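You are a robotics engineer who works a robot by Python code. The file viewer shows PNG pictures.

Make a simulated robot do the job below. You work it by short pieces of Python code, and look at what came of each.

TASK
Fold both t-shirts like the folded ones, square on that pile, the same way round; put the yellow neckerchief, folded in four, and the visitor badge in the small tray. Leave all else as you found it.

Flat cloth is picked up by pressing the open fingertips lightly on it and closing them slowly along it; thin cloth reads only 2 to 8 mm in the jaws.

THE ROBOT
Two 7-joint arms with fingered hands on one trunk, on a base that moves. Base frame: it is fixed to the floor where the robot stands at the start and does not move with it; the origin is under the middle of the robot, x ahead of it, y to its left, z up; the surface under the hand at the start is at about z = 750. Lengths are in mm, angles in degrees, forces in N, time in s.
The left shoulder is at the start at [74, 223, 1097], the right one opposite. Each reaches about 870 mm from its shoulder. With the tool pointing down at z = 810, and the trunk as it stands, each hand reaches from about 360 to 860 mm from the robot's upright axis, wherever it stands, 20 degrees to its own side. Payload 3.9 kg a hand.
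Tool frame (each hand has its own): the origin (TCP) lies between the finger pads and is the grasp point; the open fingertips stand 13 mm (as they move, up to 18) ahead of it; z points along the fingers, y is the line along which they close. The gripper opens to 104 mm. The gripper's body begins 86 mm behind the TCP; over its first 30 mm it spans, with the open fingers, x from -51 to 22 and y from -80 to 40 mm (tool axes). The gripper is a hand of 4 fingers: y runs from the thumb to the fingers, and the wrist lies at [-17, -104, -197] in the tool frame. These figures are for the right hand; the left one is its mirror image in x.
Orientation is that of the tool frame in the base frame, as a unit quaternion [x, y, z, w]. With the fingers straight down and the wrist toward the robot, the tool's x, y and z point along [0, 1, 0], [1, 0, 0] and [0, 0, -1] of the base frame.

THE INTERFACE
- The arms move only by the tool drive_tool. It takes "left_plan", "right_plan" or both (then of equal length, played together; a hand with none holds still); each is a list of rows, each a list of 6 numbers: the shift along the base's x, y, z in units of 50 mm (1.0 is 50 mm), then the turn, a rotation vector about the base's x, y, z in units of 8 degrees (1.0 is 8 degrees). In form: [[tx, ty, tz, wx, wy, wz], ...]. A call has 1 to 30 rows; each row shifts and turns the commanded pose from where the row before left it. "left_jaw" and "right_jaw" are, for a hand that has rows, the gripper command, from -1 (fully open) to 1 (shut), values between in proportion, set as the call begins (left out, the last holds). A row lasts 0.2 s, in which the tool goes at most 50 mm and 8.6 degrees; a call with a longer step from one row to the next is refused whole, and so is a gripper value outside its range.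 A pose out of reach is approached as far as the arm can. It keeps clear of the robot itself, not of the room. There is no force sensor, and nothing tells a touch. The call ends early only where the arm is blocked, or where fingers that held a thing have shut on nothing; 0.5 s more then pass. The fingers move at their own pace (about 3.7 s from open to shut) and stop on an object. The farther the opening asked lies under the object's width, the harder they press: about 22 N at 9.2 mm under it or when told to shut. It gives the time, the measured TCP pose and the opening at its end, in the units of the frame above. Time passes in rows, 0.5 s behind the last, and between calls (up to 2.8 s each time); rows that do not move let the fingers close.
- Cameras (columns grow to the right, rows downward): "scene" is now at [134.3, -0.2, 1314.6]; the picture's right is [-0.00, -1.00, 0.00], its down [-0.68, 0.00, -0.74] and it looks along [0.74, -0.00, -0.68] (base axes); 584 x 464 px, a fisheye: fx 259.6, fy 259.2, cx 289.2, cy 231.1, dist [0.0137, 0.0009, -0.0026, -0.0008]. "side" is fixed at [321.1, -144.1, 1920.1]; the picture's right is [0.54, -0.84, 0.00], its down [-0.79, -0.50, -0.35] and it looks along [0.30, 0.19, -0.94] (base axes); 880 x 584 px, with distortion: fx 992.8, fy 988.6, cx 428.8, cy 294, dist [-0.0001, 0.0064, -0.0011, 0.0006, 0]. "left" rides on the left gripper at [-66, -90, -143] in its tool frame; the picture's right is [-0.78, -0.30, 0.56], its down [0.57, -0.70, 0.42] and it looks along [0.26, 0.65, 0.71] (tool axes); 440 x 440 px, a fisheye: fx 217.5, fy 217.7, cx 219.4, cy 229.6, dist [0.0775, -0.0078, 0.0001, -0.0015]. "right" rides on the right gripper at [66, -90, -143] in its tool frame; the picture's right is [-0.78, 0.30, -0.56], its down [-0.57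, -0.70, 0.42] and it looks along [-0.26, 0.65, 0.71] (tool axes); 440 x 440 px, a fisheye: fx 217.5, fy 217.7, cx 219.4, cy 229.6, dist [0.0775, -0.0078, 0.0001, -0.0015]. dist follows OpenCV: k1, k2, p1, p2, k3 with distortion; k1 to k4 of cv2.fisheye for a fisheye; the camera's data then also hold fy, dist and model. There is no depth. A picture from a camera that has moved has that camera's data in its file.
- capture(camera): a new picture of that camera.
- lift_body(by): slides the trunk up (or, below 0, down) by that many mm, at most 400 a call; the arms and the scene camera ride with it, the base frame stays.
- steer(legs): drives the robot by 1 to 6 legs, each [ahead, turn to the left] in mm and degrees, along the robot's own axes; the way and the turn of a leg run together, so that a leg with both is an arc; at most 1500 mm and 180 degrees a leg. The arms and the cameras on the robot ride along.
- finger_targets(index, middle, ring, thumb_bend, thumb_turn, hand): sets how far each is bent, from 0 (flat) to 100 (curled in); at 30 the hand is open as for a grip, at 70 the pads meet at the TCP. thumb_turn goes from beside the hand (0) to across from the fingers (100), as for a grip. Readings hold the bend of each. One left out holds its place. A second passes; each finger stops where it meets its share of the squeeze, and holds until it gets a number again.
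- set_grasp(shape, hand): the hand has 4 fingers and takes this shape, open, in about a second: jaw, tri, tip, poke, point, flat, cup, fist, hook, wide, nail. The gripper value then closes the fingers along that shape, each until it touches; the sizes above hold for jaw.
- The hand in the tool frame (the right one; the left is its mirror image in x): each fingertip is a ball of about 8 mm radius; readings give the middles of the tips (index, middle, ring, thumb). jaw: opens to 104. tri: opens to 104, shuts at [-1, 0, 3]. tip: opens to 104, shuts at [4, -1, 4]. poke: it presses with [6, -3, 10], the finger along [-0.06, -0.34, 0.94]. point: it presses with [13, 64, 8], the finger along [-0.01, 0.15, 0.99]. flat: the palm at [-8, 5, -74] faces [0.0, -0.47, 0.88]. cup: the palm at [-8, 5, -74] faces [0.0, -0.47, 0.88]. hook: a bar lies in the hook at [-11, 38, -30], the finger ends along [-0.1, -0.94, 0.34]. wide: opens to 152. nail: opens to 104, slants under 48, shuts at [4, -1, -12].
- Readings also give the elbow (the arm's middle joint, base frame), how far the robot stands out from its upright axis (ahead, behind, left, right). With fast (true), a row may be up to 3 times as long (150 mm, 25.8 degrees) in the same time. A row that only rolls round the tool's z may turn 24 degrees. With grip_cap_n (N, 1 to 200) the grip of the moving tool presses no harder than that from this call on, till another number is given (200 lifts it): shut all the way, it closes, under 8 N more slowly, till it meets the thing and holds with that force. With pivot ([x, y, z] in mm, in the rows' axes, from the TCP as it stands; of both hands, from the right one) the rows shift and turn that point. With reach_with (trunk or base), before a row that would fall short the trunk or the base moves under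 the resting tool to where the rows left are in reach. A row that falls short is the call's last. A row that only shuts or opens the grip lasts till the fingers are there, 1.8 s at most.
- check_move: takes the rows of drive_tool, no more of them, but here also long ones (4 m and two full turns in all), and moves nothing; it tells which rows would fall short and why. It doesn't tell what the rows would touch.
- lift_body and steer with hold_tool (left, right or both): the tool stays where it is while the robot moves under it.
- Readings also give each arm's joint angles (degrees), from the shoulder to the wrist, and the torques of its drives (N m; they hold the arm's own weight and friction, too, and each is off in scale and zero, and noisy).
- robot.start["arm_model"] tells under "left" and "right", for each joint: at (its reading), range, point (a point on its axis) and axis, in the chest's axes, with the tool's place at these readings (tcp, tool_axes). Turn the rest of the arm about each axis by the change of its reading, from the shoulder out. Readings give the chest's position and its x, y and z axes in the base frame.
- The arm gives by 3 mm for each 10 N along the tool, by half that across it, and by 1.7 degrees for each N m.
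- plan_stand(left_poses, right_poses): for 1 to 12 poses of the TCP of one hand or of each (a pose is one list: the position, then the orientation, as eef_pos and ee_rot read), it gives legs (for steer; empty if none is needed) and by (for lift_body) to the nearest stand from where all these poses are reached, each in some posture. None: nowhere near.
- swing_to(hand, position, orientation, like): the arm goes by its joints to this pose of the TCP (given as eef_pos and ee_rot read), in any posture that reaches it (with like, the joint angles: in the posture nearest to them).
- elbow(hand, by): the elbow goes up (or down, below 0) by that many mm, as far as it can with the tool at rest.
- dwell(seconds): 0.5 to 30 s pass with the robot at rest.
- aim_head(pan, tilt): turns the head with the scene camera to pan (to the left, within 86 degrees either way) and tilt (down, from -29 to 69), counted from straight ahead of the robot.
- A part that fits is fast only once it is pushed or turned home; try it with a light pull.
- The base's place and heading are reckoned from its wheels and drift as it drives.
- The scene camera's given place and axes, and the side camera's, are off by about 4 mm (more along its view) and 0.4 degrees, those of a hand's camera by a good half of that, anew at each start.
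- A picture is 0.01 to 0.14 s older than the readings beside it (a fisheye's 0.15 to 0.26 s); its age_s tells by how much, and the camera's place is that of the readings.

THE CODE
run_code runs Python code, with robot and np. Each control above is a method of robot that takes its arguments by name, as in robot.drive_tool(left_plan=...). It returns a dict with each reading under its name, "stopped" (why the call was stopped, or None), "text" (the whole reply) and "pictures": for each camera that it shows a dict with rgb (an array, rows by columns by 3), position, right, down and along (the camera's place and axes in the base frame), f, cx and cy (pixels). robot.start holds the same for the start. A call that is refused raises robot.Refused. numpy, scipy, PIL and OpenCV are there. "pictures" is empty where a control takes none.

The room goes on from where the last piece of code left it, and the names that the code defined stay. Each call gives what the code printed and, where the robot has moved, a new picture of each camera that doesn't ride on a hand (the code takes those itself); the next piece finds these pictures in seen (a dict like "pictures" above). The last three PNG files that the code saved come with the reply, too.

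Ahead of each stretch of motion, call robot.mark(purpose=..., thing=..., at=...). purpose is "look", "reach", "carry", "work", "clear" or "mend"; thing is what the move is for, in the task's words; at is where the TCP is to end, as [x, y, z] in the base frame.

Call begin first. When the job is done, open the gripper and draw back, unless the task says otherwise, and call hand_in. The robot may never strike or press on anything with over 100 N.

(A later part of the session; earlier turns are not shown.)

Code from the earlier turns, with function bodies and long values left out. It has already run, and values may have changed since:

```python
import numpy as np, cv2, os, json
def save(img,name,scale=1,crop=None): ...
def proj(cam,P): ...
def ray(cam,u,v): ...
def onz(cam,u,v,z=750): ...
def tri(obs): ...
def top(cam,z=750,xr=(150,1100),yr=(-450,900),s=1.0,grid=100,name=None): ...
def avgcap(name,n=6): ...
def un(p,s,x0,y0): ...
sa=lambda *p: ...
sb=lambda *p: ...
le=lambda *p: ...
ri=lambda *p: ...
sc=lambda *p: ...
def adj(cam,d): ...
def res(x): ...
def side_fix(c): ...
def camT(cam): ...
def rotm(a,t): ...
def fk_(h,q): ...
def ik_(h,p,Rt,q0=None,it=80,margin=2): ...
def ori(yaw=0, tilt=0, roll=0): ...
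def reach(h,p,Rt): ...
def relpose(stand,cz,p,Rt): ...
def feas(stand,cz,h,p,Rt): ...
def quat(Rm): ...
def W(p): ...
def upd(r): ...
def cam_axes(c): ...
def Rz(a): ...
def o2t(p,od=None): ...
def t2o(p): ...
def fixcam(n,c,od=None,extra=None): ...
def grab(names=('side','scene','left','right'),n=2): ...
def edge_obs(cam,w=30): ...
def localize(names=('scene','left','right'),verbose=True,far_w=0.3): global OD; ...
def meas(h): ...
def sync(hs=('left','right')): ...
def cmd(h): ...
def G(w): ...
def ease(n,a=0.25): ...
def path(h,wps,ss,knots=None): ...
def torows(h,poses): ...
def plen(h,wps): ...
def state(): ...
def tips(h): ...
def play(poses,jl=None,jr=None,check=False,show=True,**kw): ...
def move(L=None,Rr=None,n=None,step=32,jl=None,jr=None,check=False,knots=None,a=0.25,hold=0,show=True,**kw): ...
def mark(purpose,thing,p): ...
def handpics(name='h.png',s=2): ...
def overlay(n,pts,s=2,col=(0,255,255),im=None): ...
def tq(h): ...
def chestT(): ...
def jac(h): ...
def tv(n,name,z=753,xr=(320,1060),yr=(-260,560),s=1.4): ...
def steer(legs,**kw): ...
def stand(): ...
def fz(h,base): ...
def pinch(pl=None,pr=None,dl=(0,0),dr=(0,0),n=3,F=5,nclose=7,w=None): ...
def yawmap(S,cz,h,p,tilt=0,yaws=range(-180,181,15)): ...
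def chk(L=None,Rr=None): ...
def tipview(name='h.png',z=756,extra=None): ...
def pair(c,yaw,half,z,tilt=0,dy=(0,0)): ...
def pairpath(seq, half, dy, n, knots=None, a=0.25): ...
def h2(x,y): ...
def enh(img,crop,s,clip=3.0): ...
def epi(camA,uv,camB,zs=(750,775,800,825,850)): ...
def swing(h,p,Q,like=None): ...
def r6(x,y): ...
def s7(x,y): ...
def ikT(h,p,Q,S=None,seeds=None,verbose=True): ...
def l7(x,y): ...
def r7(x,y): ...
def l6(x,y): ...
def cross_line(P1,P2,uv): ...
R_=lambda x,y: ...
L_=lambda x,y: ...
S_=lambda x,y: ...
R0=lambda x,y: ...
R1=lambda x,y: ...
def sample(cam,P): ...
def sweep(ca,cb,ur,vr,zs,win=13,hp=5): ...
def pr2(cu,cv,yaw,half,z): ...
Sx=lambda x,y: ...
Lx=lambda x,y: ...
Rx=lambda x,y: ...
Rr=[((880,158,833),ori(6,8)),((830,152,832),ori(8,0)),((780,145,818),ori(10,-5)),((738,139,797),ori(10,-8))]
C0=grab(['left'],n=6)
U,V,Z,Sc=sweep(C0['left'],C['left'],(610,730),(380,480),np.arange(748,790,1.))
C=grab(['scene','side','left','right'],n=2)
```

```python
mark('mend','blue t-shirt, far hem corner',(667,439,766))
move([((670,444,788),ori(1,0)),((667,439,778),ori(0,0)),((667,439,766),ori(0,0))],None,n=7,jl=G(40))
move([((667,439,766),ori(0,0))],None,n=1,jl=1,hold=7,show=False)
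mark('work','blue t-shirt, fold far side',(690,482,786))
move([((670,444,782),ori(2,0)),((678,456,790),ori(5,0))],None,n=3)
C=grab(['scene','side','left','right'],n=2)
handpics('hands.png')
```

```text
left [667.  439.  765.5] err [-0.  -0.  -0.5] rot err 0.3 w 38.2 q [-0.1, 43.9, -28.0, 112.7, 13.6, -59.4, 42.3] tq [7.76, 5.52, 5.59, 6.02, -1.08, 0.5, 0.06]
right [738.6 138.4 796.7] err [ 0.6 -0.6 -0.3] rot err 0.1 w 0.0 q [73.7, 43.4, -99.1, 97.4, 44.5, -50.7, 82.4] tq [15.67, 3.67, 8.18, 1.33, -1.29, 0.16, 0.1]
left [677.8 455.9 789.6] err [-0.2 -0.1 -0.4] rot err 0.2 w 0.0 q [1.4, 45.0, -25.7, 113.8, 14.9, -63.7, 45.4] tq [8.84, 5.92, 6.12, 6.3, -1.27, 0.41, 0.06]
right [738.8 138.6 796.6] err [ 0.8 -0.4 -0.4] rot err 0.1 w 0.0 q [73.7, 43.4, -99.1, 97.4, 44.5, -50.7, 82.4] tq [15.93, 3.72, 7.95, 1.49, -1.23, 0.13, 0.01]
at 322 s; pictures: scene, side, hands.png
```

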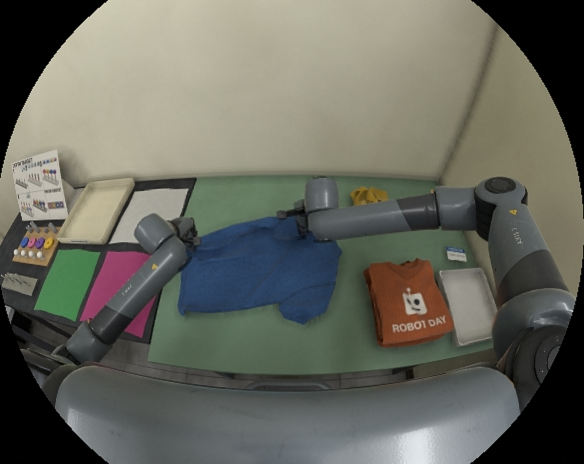

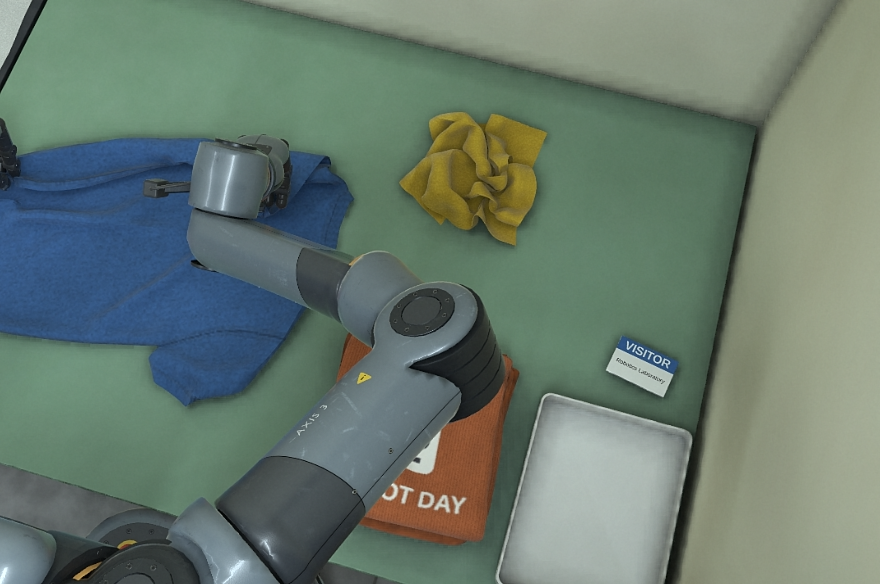

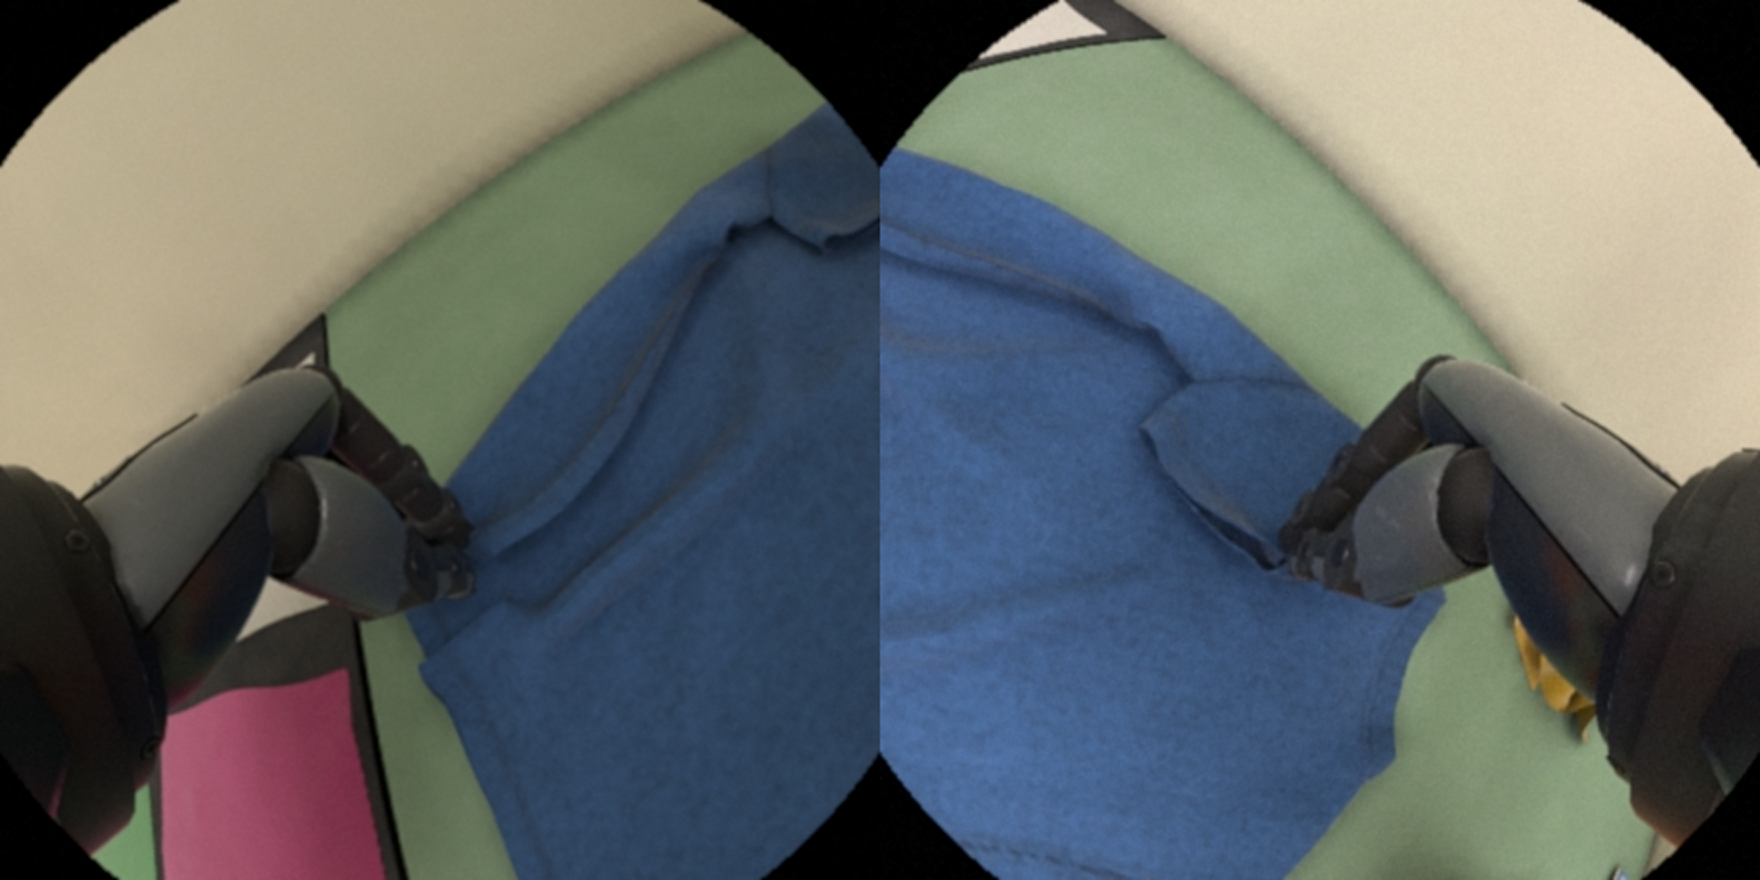

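```python
move([((688,472,792),ori(10,0)),((692,486,784),ori(18,0))],[((724,135,792),ori(10,-8)),((708,131,784),ori(10,-6))],n=6)
C=grab(['scene','side','left','right'],n=2)
handpics('hands.png')
tv('side','a.png',z=760,xr=(440,900),yr=(-60,580),s=1.6)
tv('scene','b.png',z=760,xr=(440,900),yr=(-60,580),s=1.6)
```

```text
left [692.1 485.8 783.6] err [ 0.1 -0.2 -0.4] rot err 0.4 w 0.0 q [3.1, 41.2, -24.0, 108.6, 9.3, -68.3, 53.7] tq [10.2, 6.05, 5.87, 6.15, -1.37, 0.46, 0.06]
right [709.1 130.2 783.9] err [ 1.1 -0.8 -0.1] rot err 0.2 w 0.0 q [69.9, 46.7, -99.7, 103.6, 34.6, -52.4, 88.6] tq [14.42, 3.11, 7.59, 2.28, -1.35, 0.03, 0.07]
at 324 s; pictures: scene, side, hands.png, a.png, b.png
```

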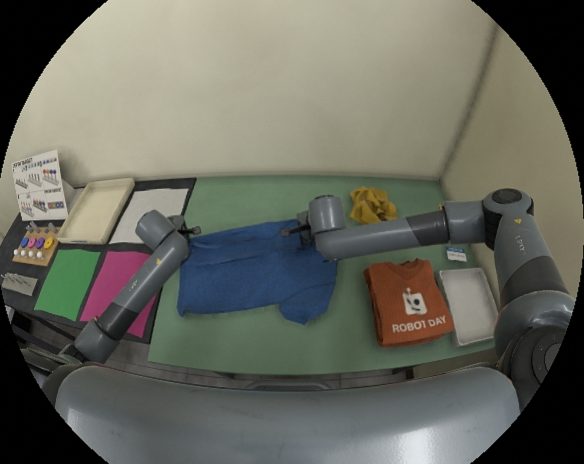

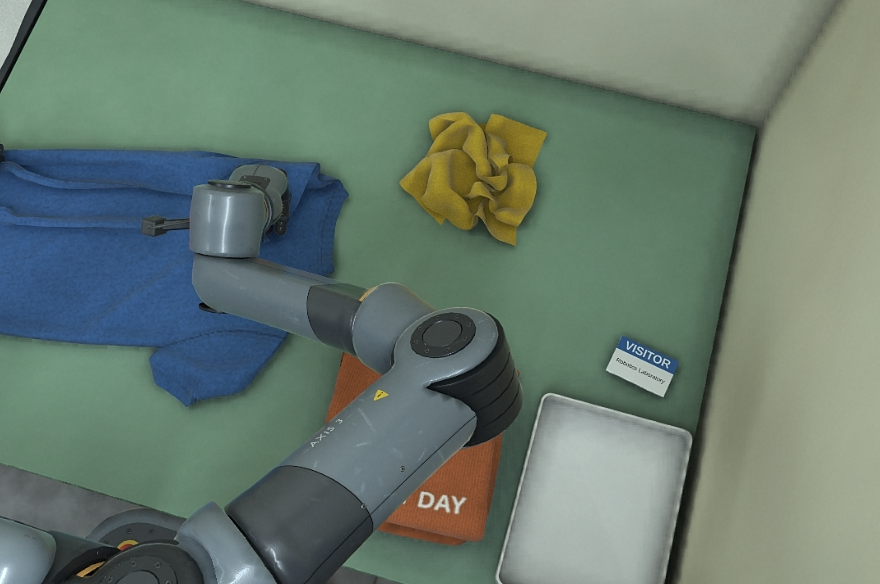

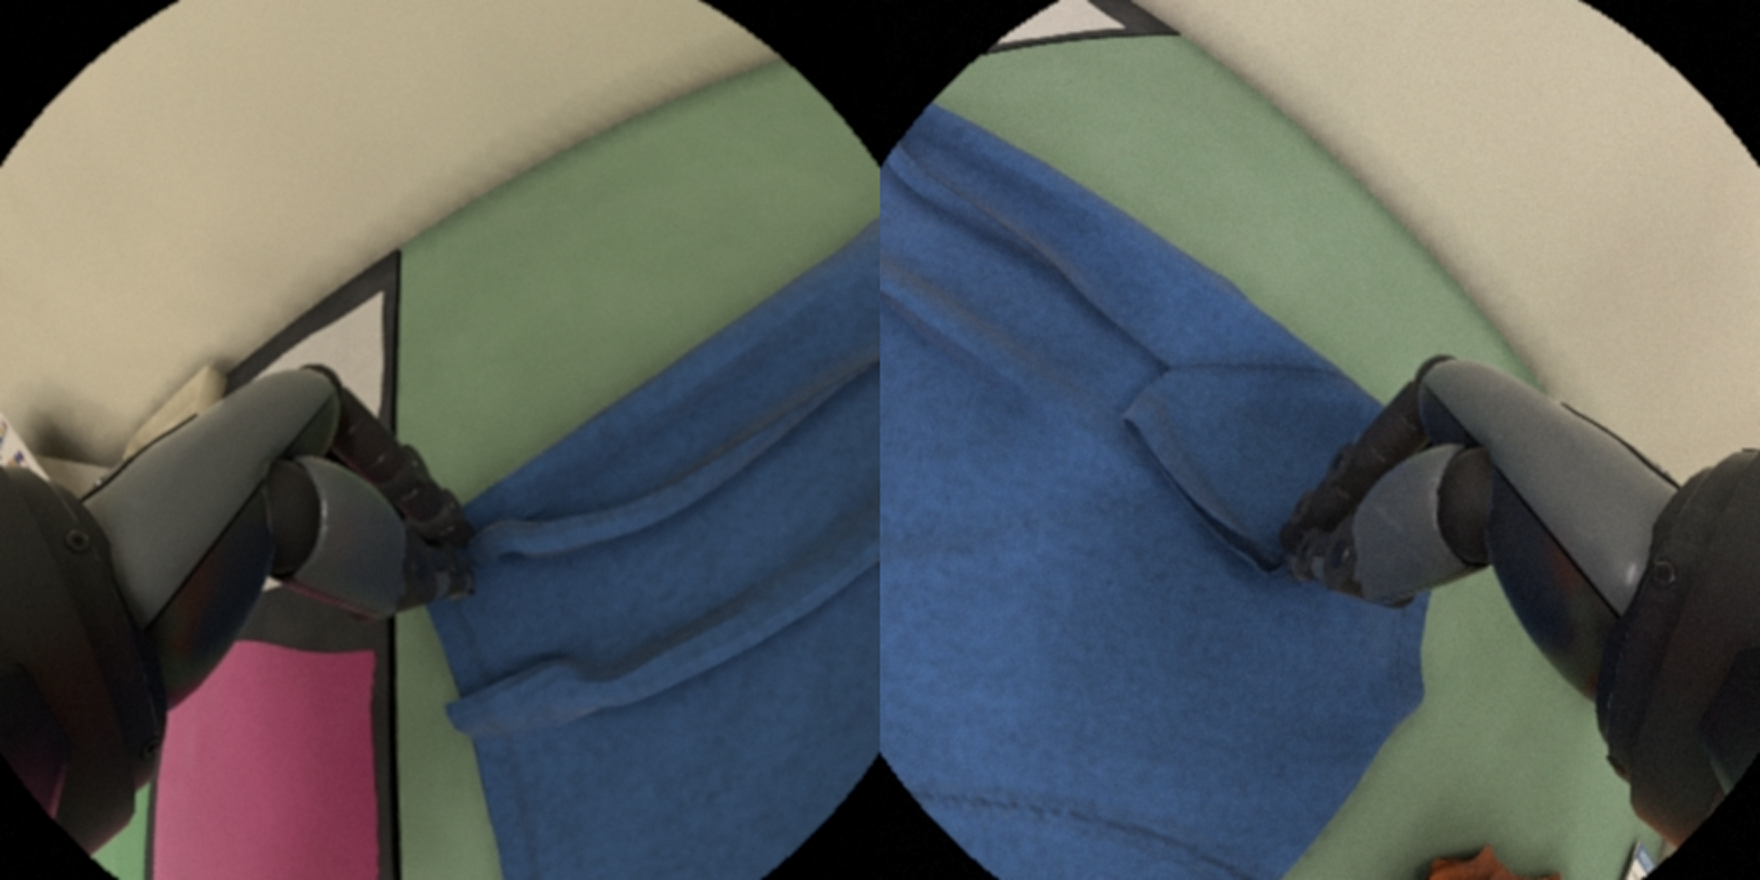

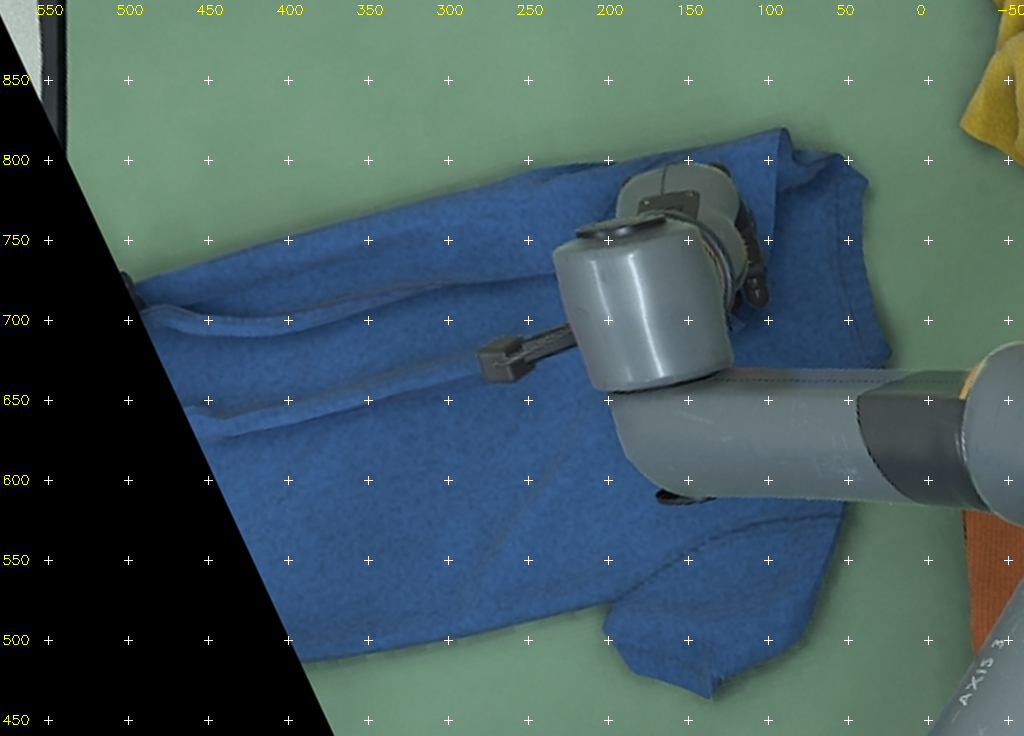

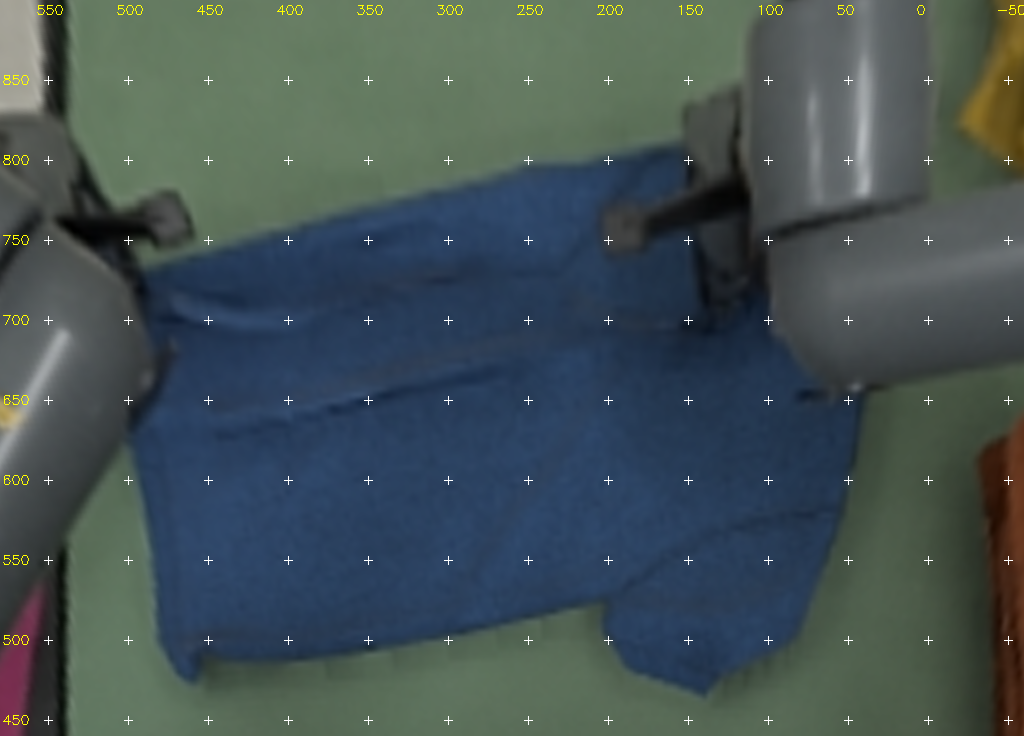

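```python
mark('clear','blue t-shirt',(690,486,815))
move([((691,486,778),ori(18,0))],[((705,130,779),ori(10,-4))],n=2,jl=G(34),jr=G(34),hold=3,show=False)
mark('reach','blue t-shirt, near sleeve and hem corner',(490,140,763))
L=[((688,486,808),ori(17,0)),((600,475,835),ori(14,0)),((505,462,815),ori(12,0))]
Rr=[((702,130,808),ori(10,-2)),((600,132,835),ori(11,0)),((488,140,815),ori(12,0))]
if chk(L,Rr): move(L,Rr,n=10)
C=grab(['scene','side','left','right'],n=4)
tipview('hands.png',z=758)
tv('side','a.png',z=760,xr=(400,880),yr=(-60,580),s=1.6)
tv('scene','b.png',z=760,xr=(400,880),yr=(-60,580),s=1.6)
```

```text
every row is in reach
left [504.7 461.7 815.4] err [-0.3 -0.3  0.4] rot err 0.5 w 34.9 q [-35.2, 47.2, -17.6, 142.1, -2.8, -64.2, 54.3] tq [1.11, 4.32, 4.05, 7.1, -1.2, 0.44, 0.03]
right [488.  139.9 815.1] err [ 0.  -0.1  0.1] rot err 0.3 w 32.8 q [59.0, 53.9, -110.3, 140.5, 1.0, -80.3, 109.0] tq [8.92, 2.11, 5.13, 6.31, -1.51, -0.18, 0.02]
at 327 s; pictures: scene, side, hands.png, a.png, b.png
```

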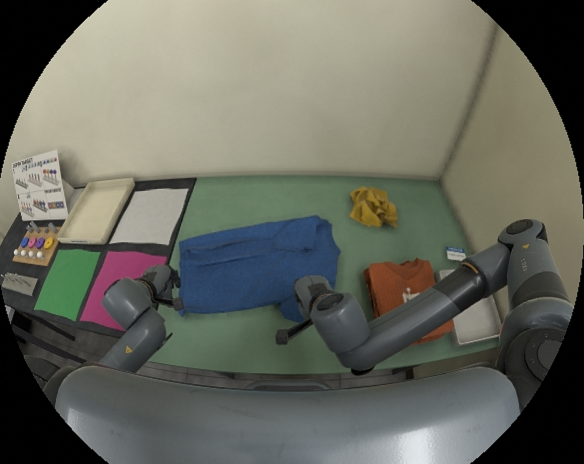

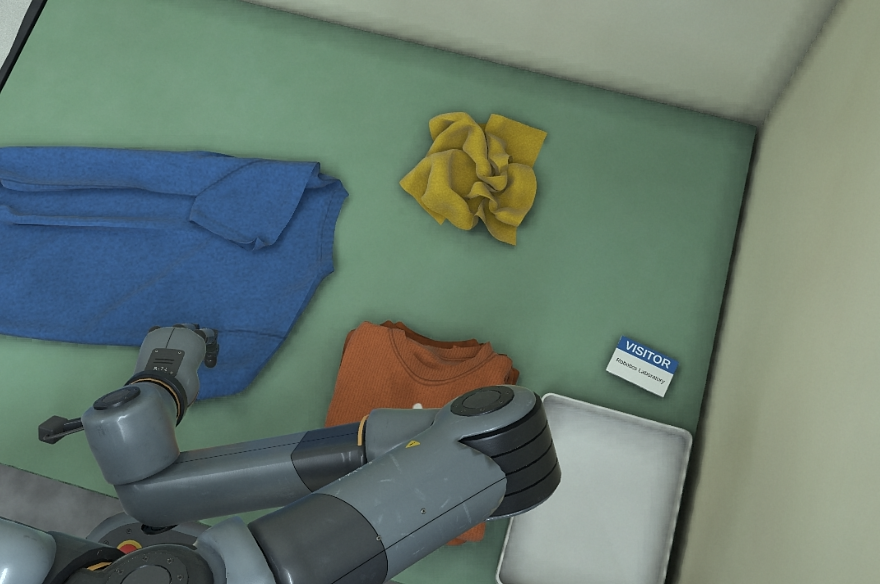

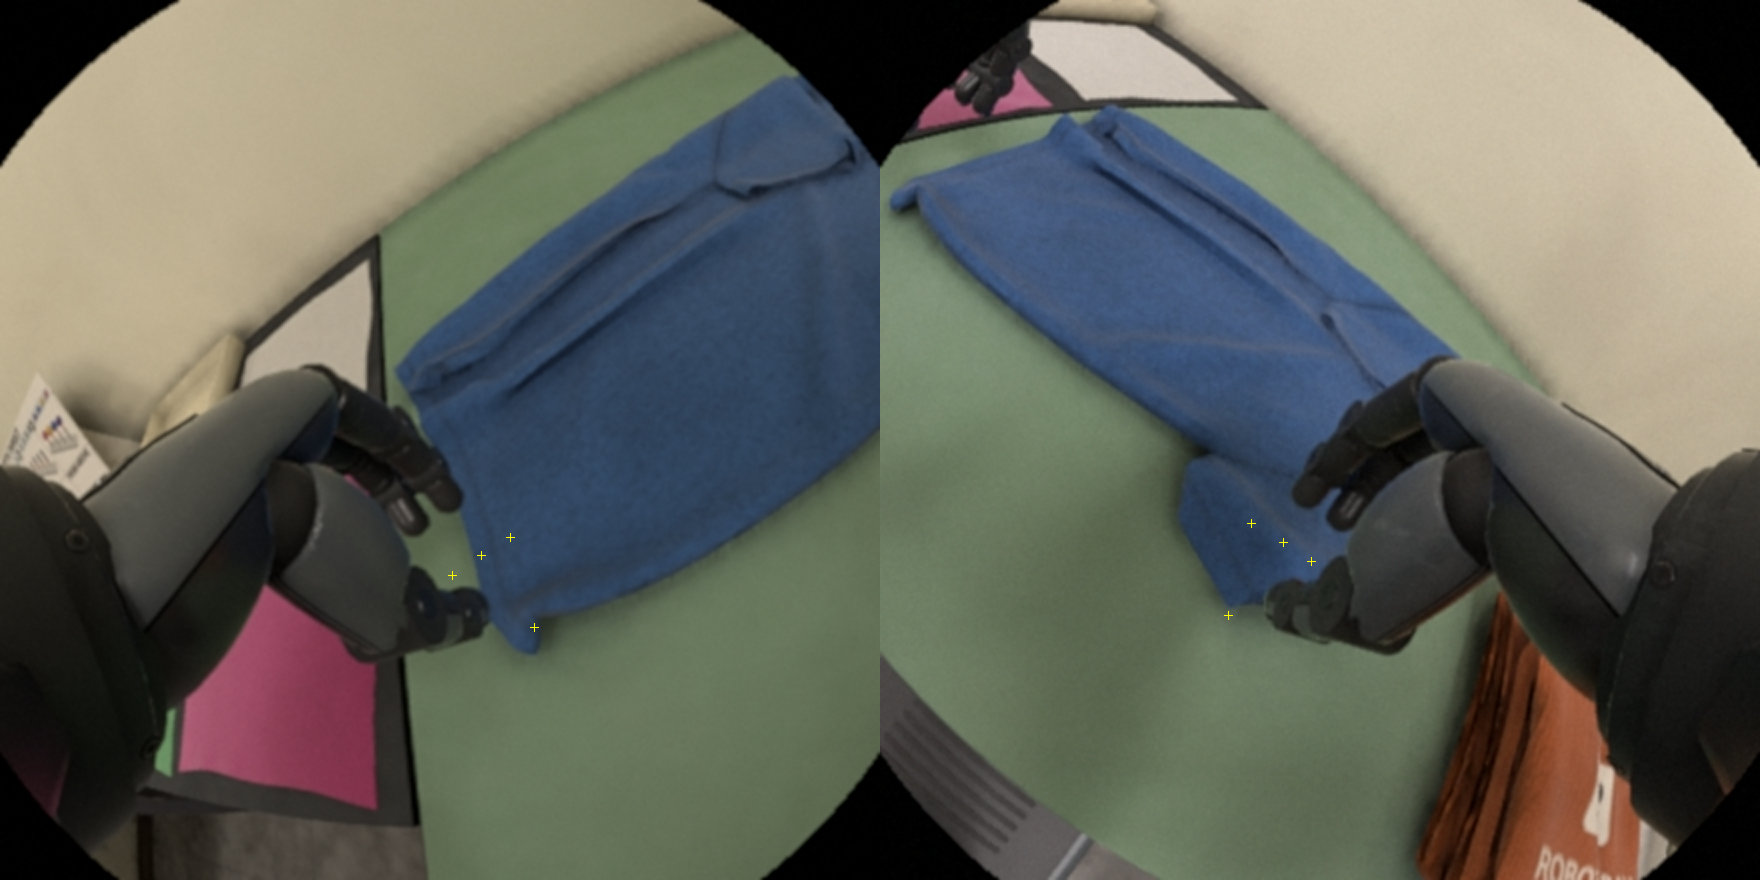

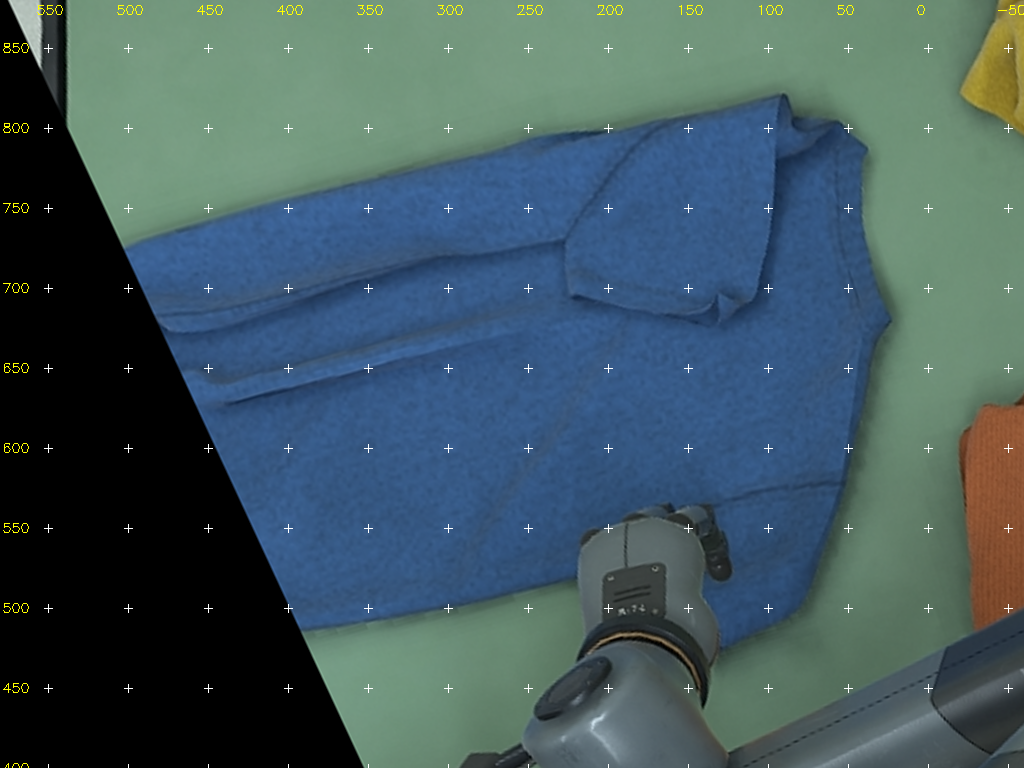

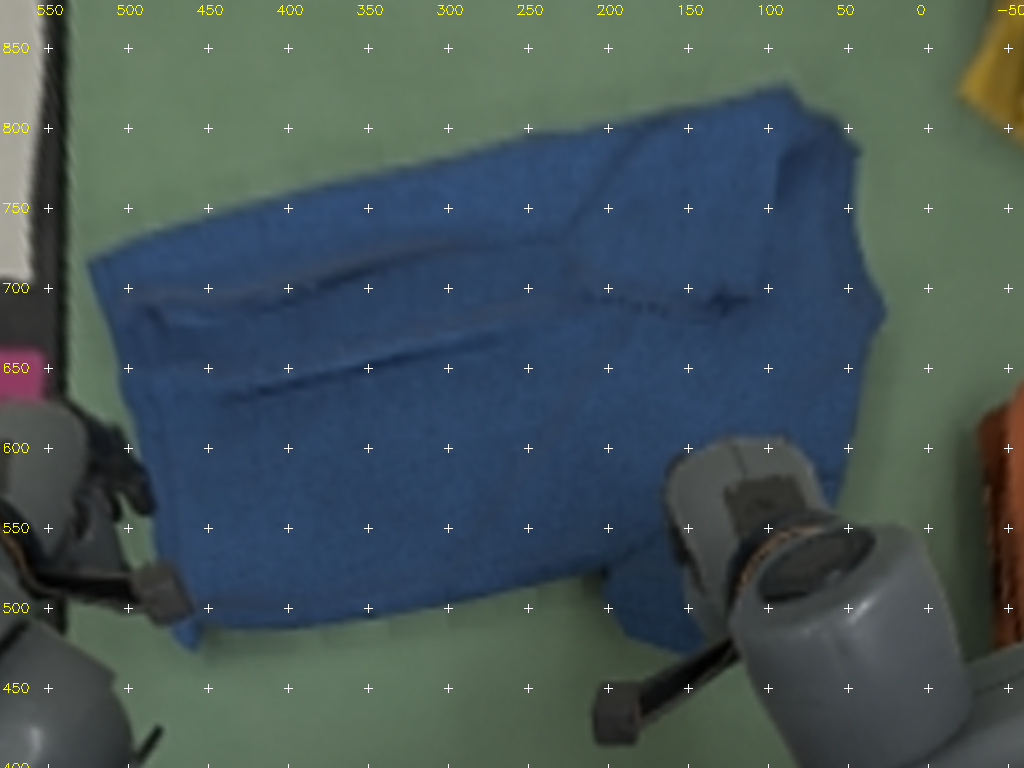

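```python
nn=np.array([0.975,0.222])
L0=[((502,452,785),ori(12,0)),((501,450,762),ori(12,0))]
R0_=[((488,140,785),ori(12,0)),((487,139,763),ori(12,0))]
L1=[((494,449,772),ori(12,0)),((478,445,774),ori(12,0))]
R1_=[((486,139,772),ori(12,0)),((482,138,776),ori(12,0))]
if chk(L0+L1,R0_+R1_):
    move(L0,R0_,n=4,show=False)
    move(L0[1:],R0_[1:],n=1,jl=1,jr=1,hold=6,show=False)
    mark('work','blue t-shirt, fold near side',(665,180,789))
    move(L1,R1_,n=4)
C=grab(['scene','side','left','right'],n=3)
handpics('hands.png')
tv('side','a.png',z=760,xr=(400,880),yr=(-60,580),s=1.6)
tv('scene','b.png',z=760,xr=(400,880),yr=(-60,580),s=1.6)
```

```text
every row is in reach
left [477.8 444.2 774.4] err [-0.2 -0.8  0.4] rot err 0.3 w 0.0 q [-39.0, 44.3, -23.8, 138.0, -12.5, -58.4, 57.0] tq [0.12, 3.8, 3.02, 7.0, -1.17, 0.35, 0.04]
right [482.5 137.6 776.2] err [ 0.5 -0.4  0.2] rot err 0.3 w 0.0 q [55.7, 51.4, -113.0, 134.7, -3.8, -77.9, 111.0] tq [7.67, 1.77, 4.57, 5.99, -1.56, -0.14, 0.03]
at 333 s; pictures: scene, side, hands.png, a.png, b.png
```

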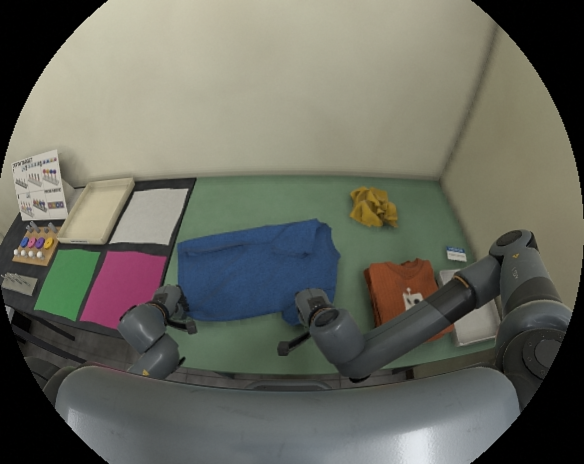

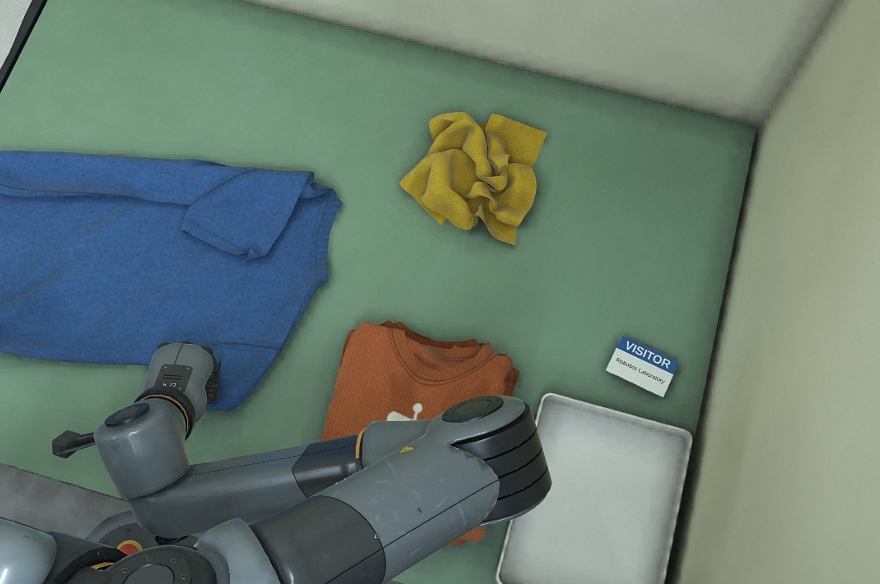

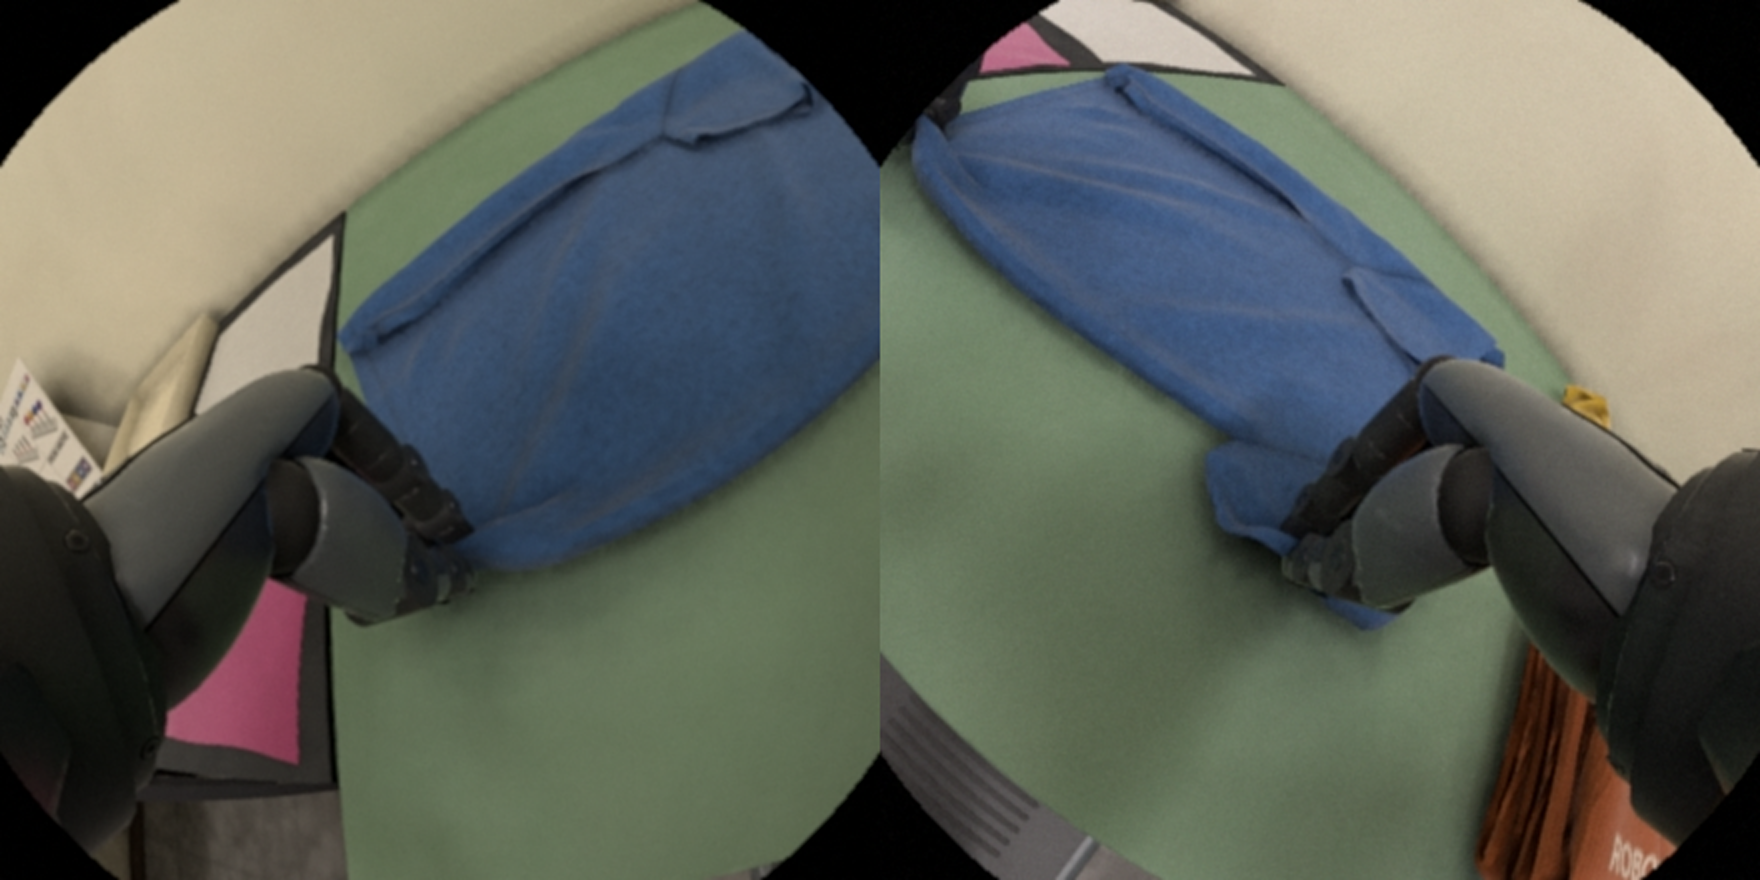

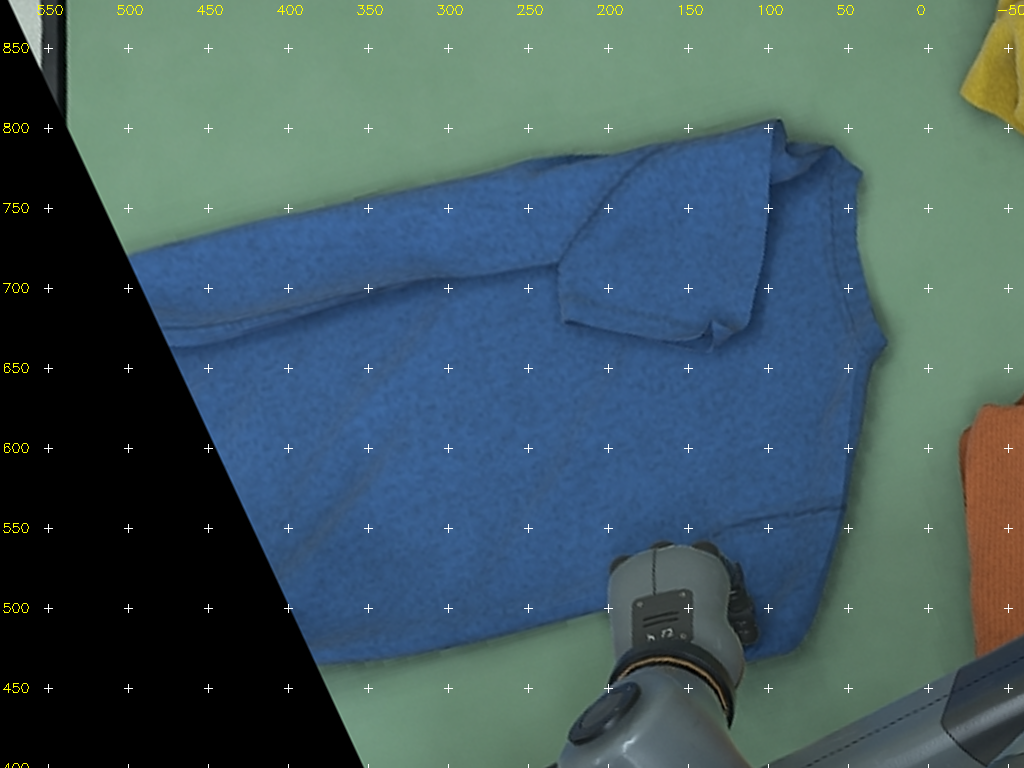

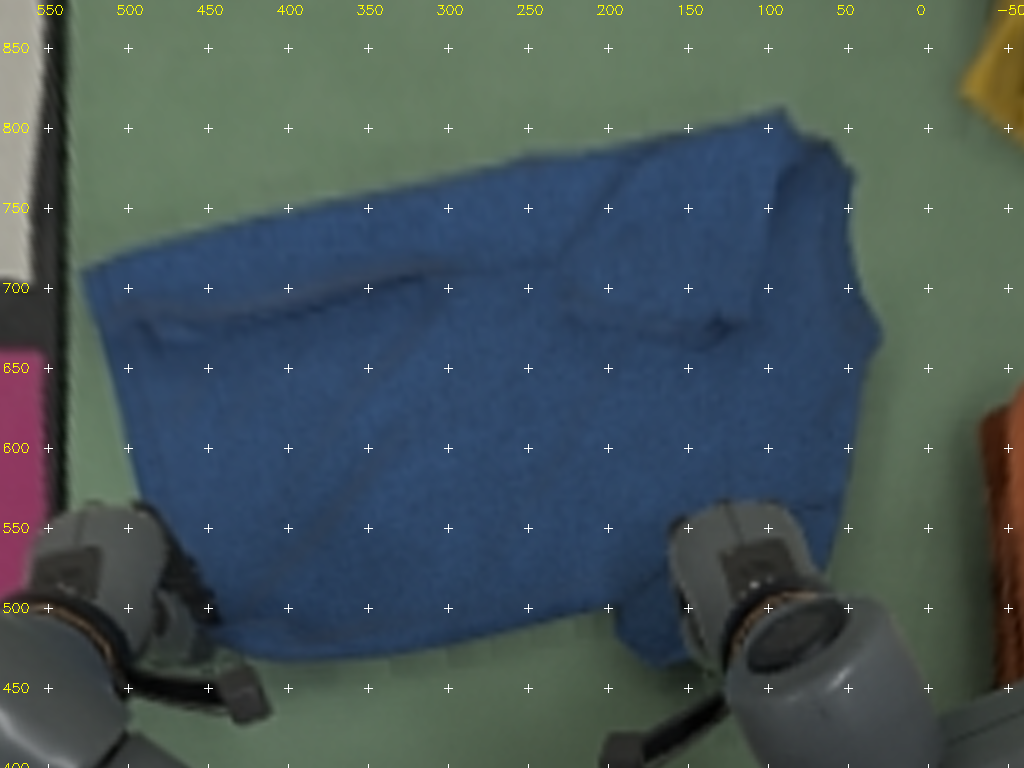

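```python
nn=np.array([0.980,0.199])
def along(p0,dn,z): 
    p=np.array(p0[:2],float)+nn*dn; return (p[0],p[1],z)
pl0=(478,445); pr0=(482,138)
L=[(along(pl0,d,z),ori(12,t)) for d,z,t in ((15,792,6),(41,802,16),(68,798,26),(91,786,35))]
Rr=[(along(pr0,d,z),ori(12,t)) for d,z,t in ((30,800,6),(80,818,16),(140,810,26),(188,790,35))]
if chk(L,Rr): move(L,Rr,n=12)
C=grab(['scene','side','left','right'],n=3)
handpics('hands.png')
tv('side','a.png',z=760,xr=(400,880),yr=(-60,580),s=1.6)
tv('scene','b.png',z=760,xr=(400,880),yr=(-60,580),s=1.6)
```

```text
every row is in reach
left [567.1 462.9 785.9] err [-0.1 -0.2 -0.1] rot err 0.3 w 0.0 q [-41.1, 13.5, -10.4, 114.6, -76.0, -14.2, 88.3] tq [-0.67, 1.23, 1.72, 7.72, -0.33, 0.08, 0.08]
right [667.4 175.6 789.4] err [ 1.1  0.1 -0.6] rot err 0.3 w 0.0 q [57.1, 40.8, -109.8, 103.1, -31.2, -72.4, 125.8] tq [12.15, 2.35, 6.21, 4.48, -1.23, -0.62, 0.03]
at 336 s; pictures: scene, side, hands.png, a.png, b.png
```

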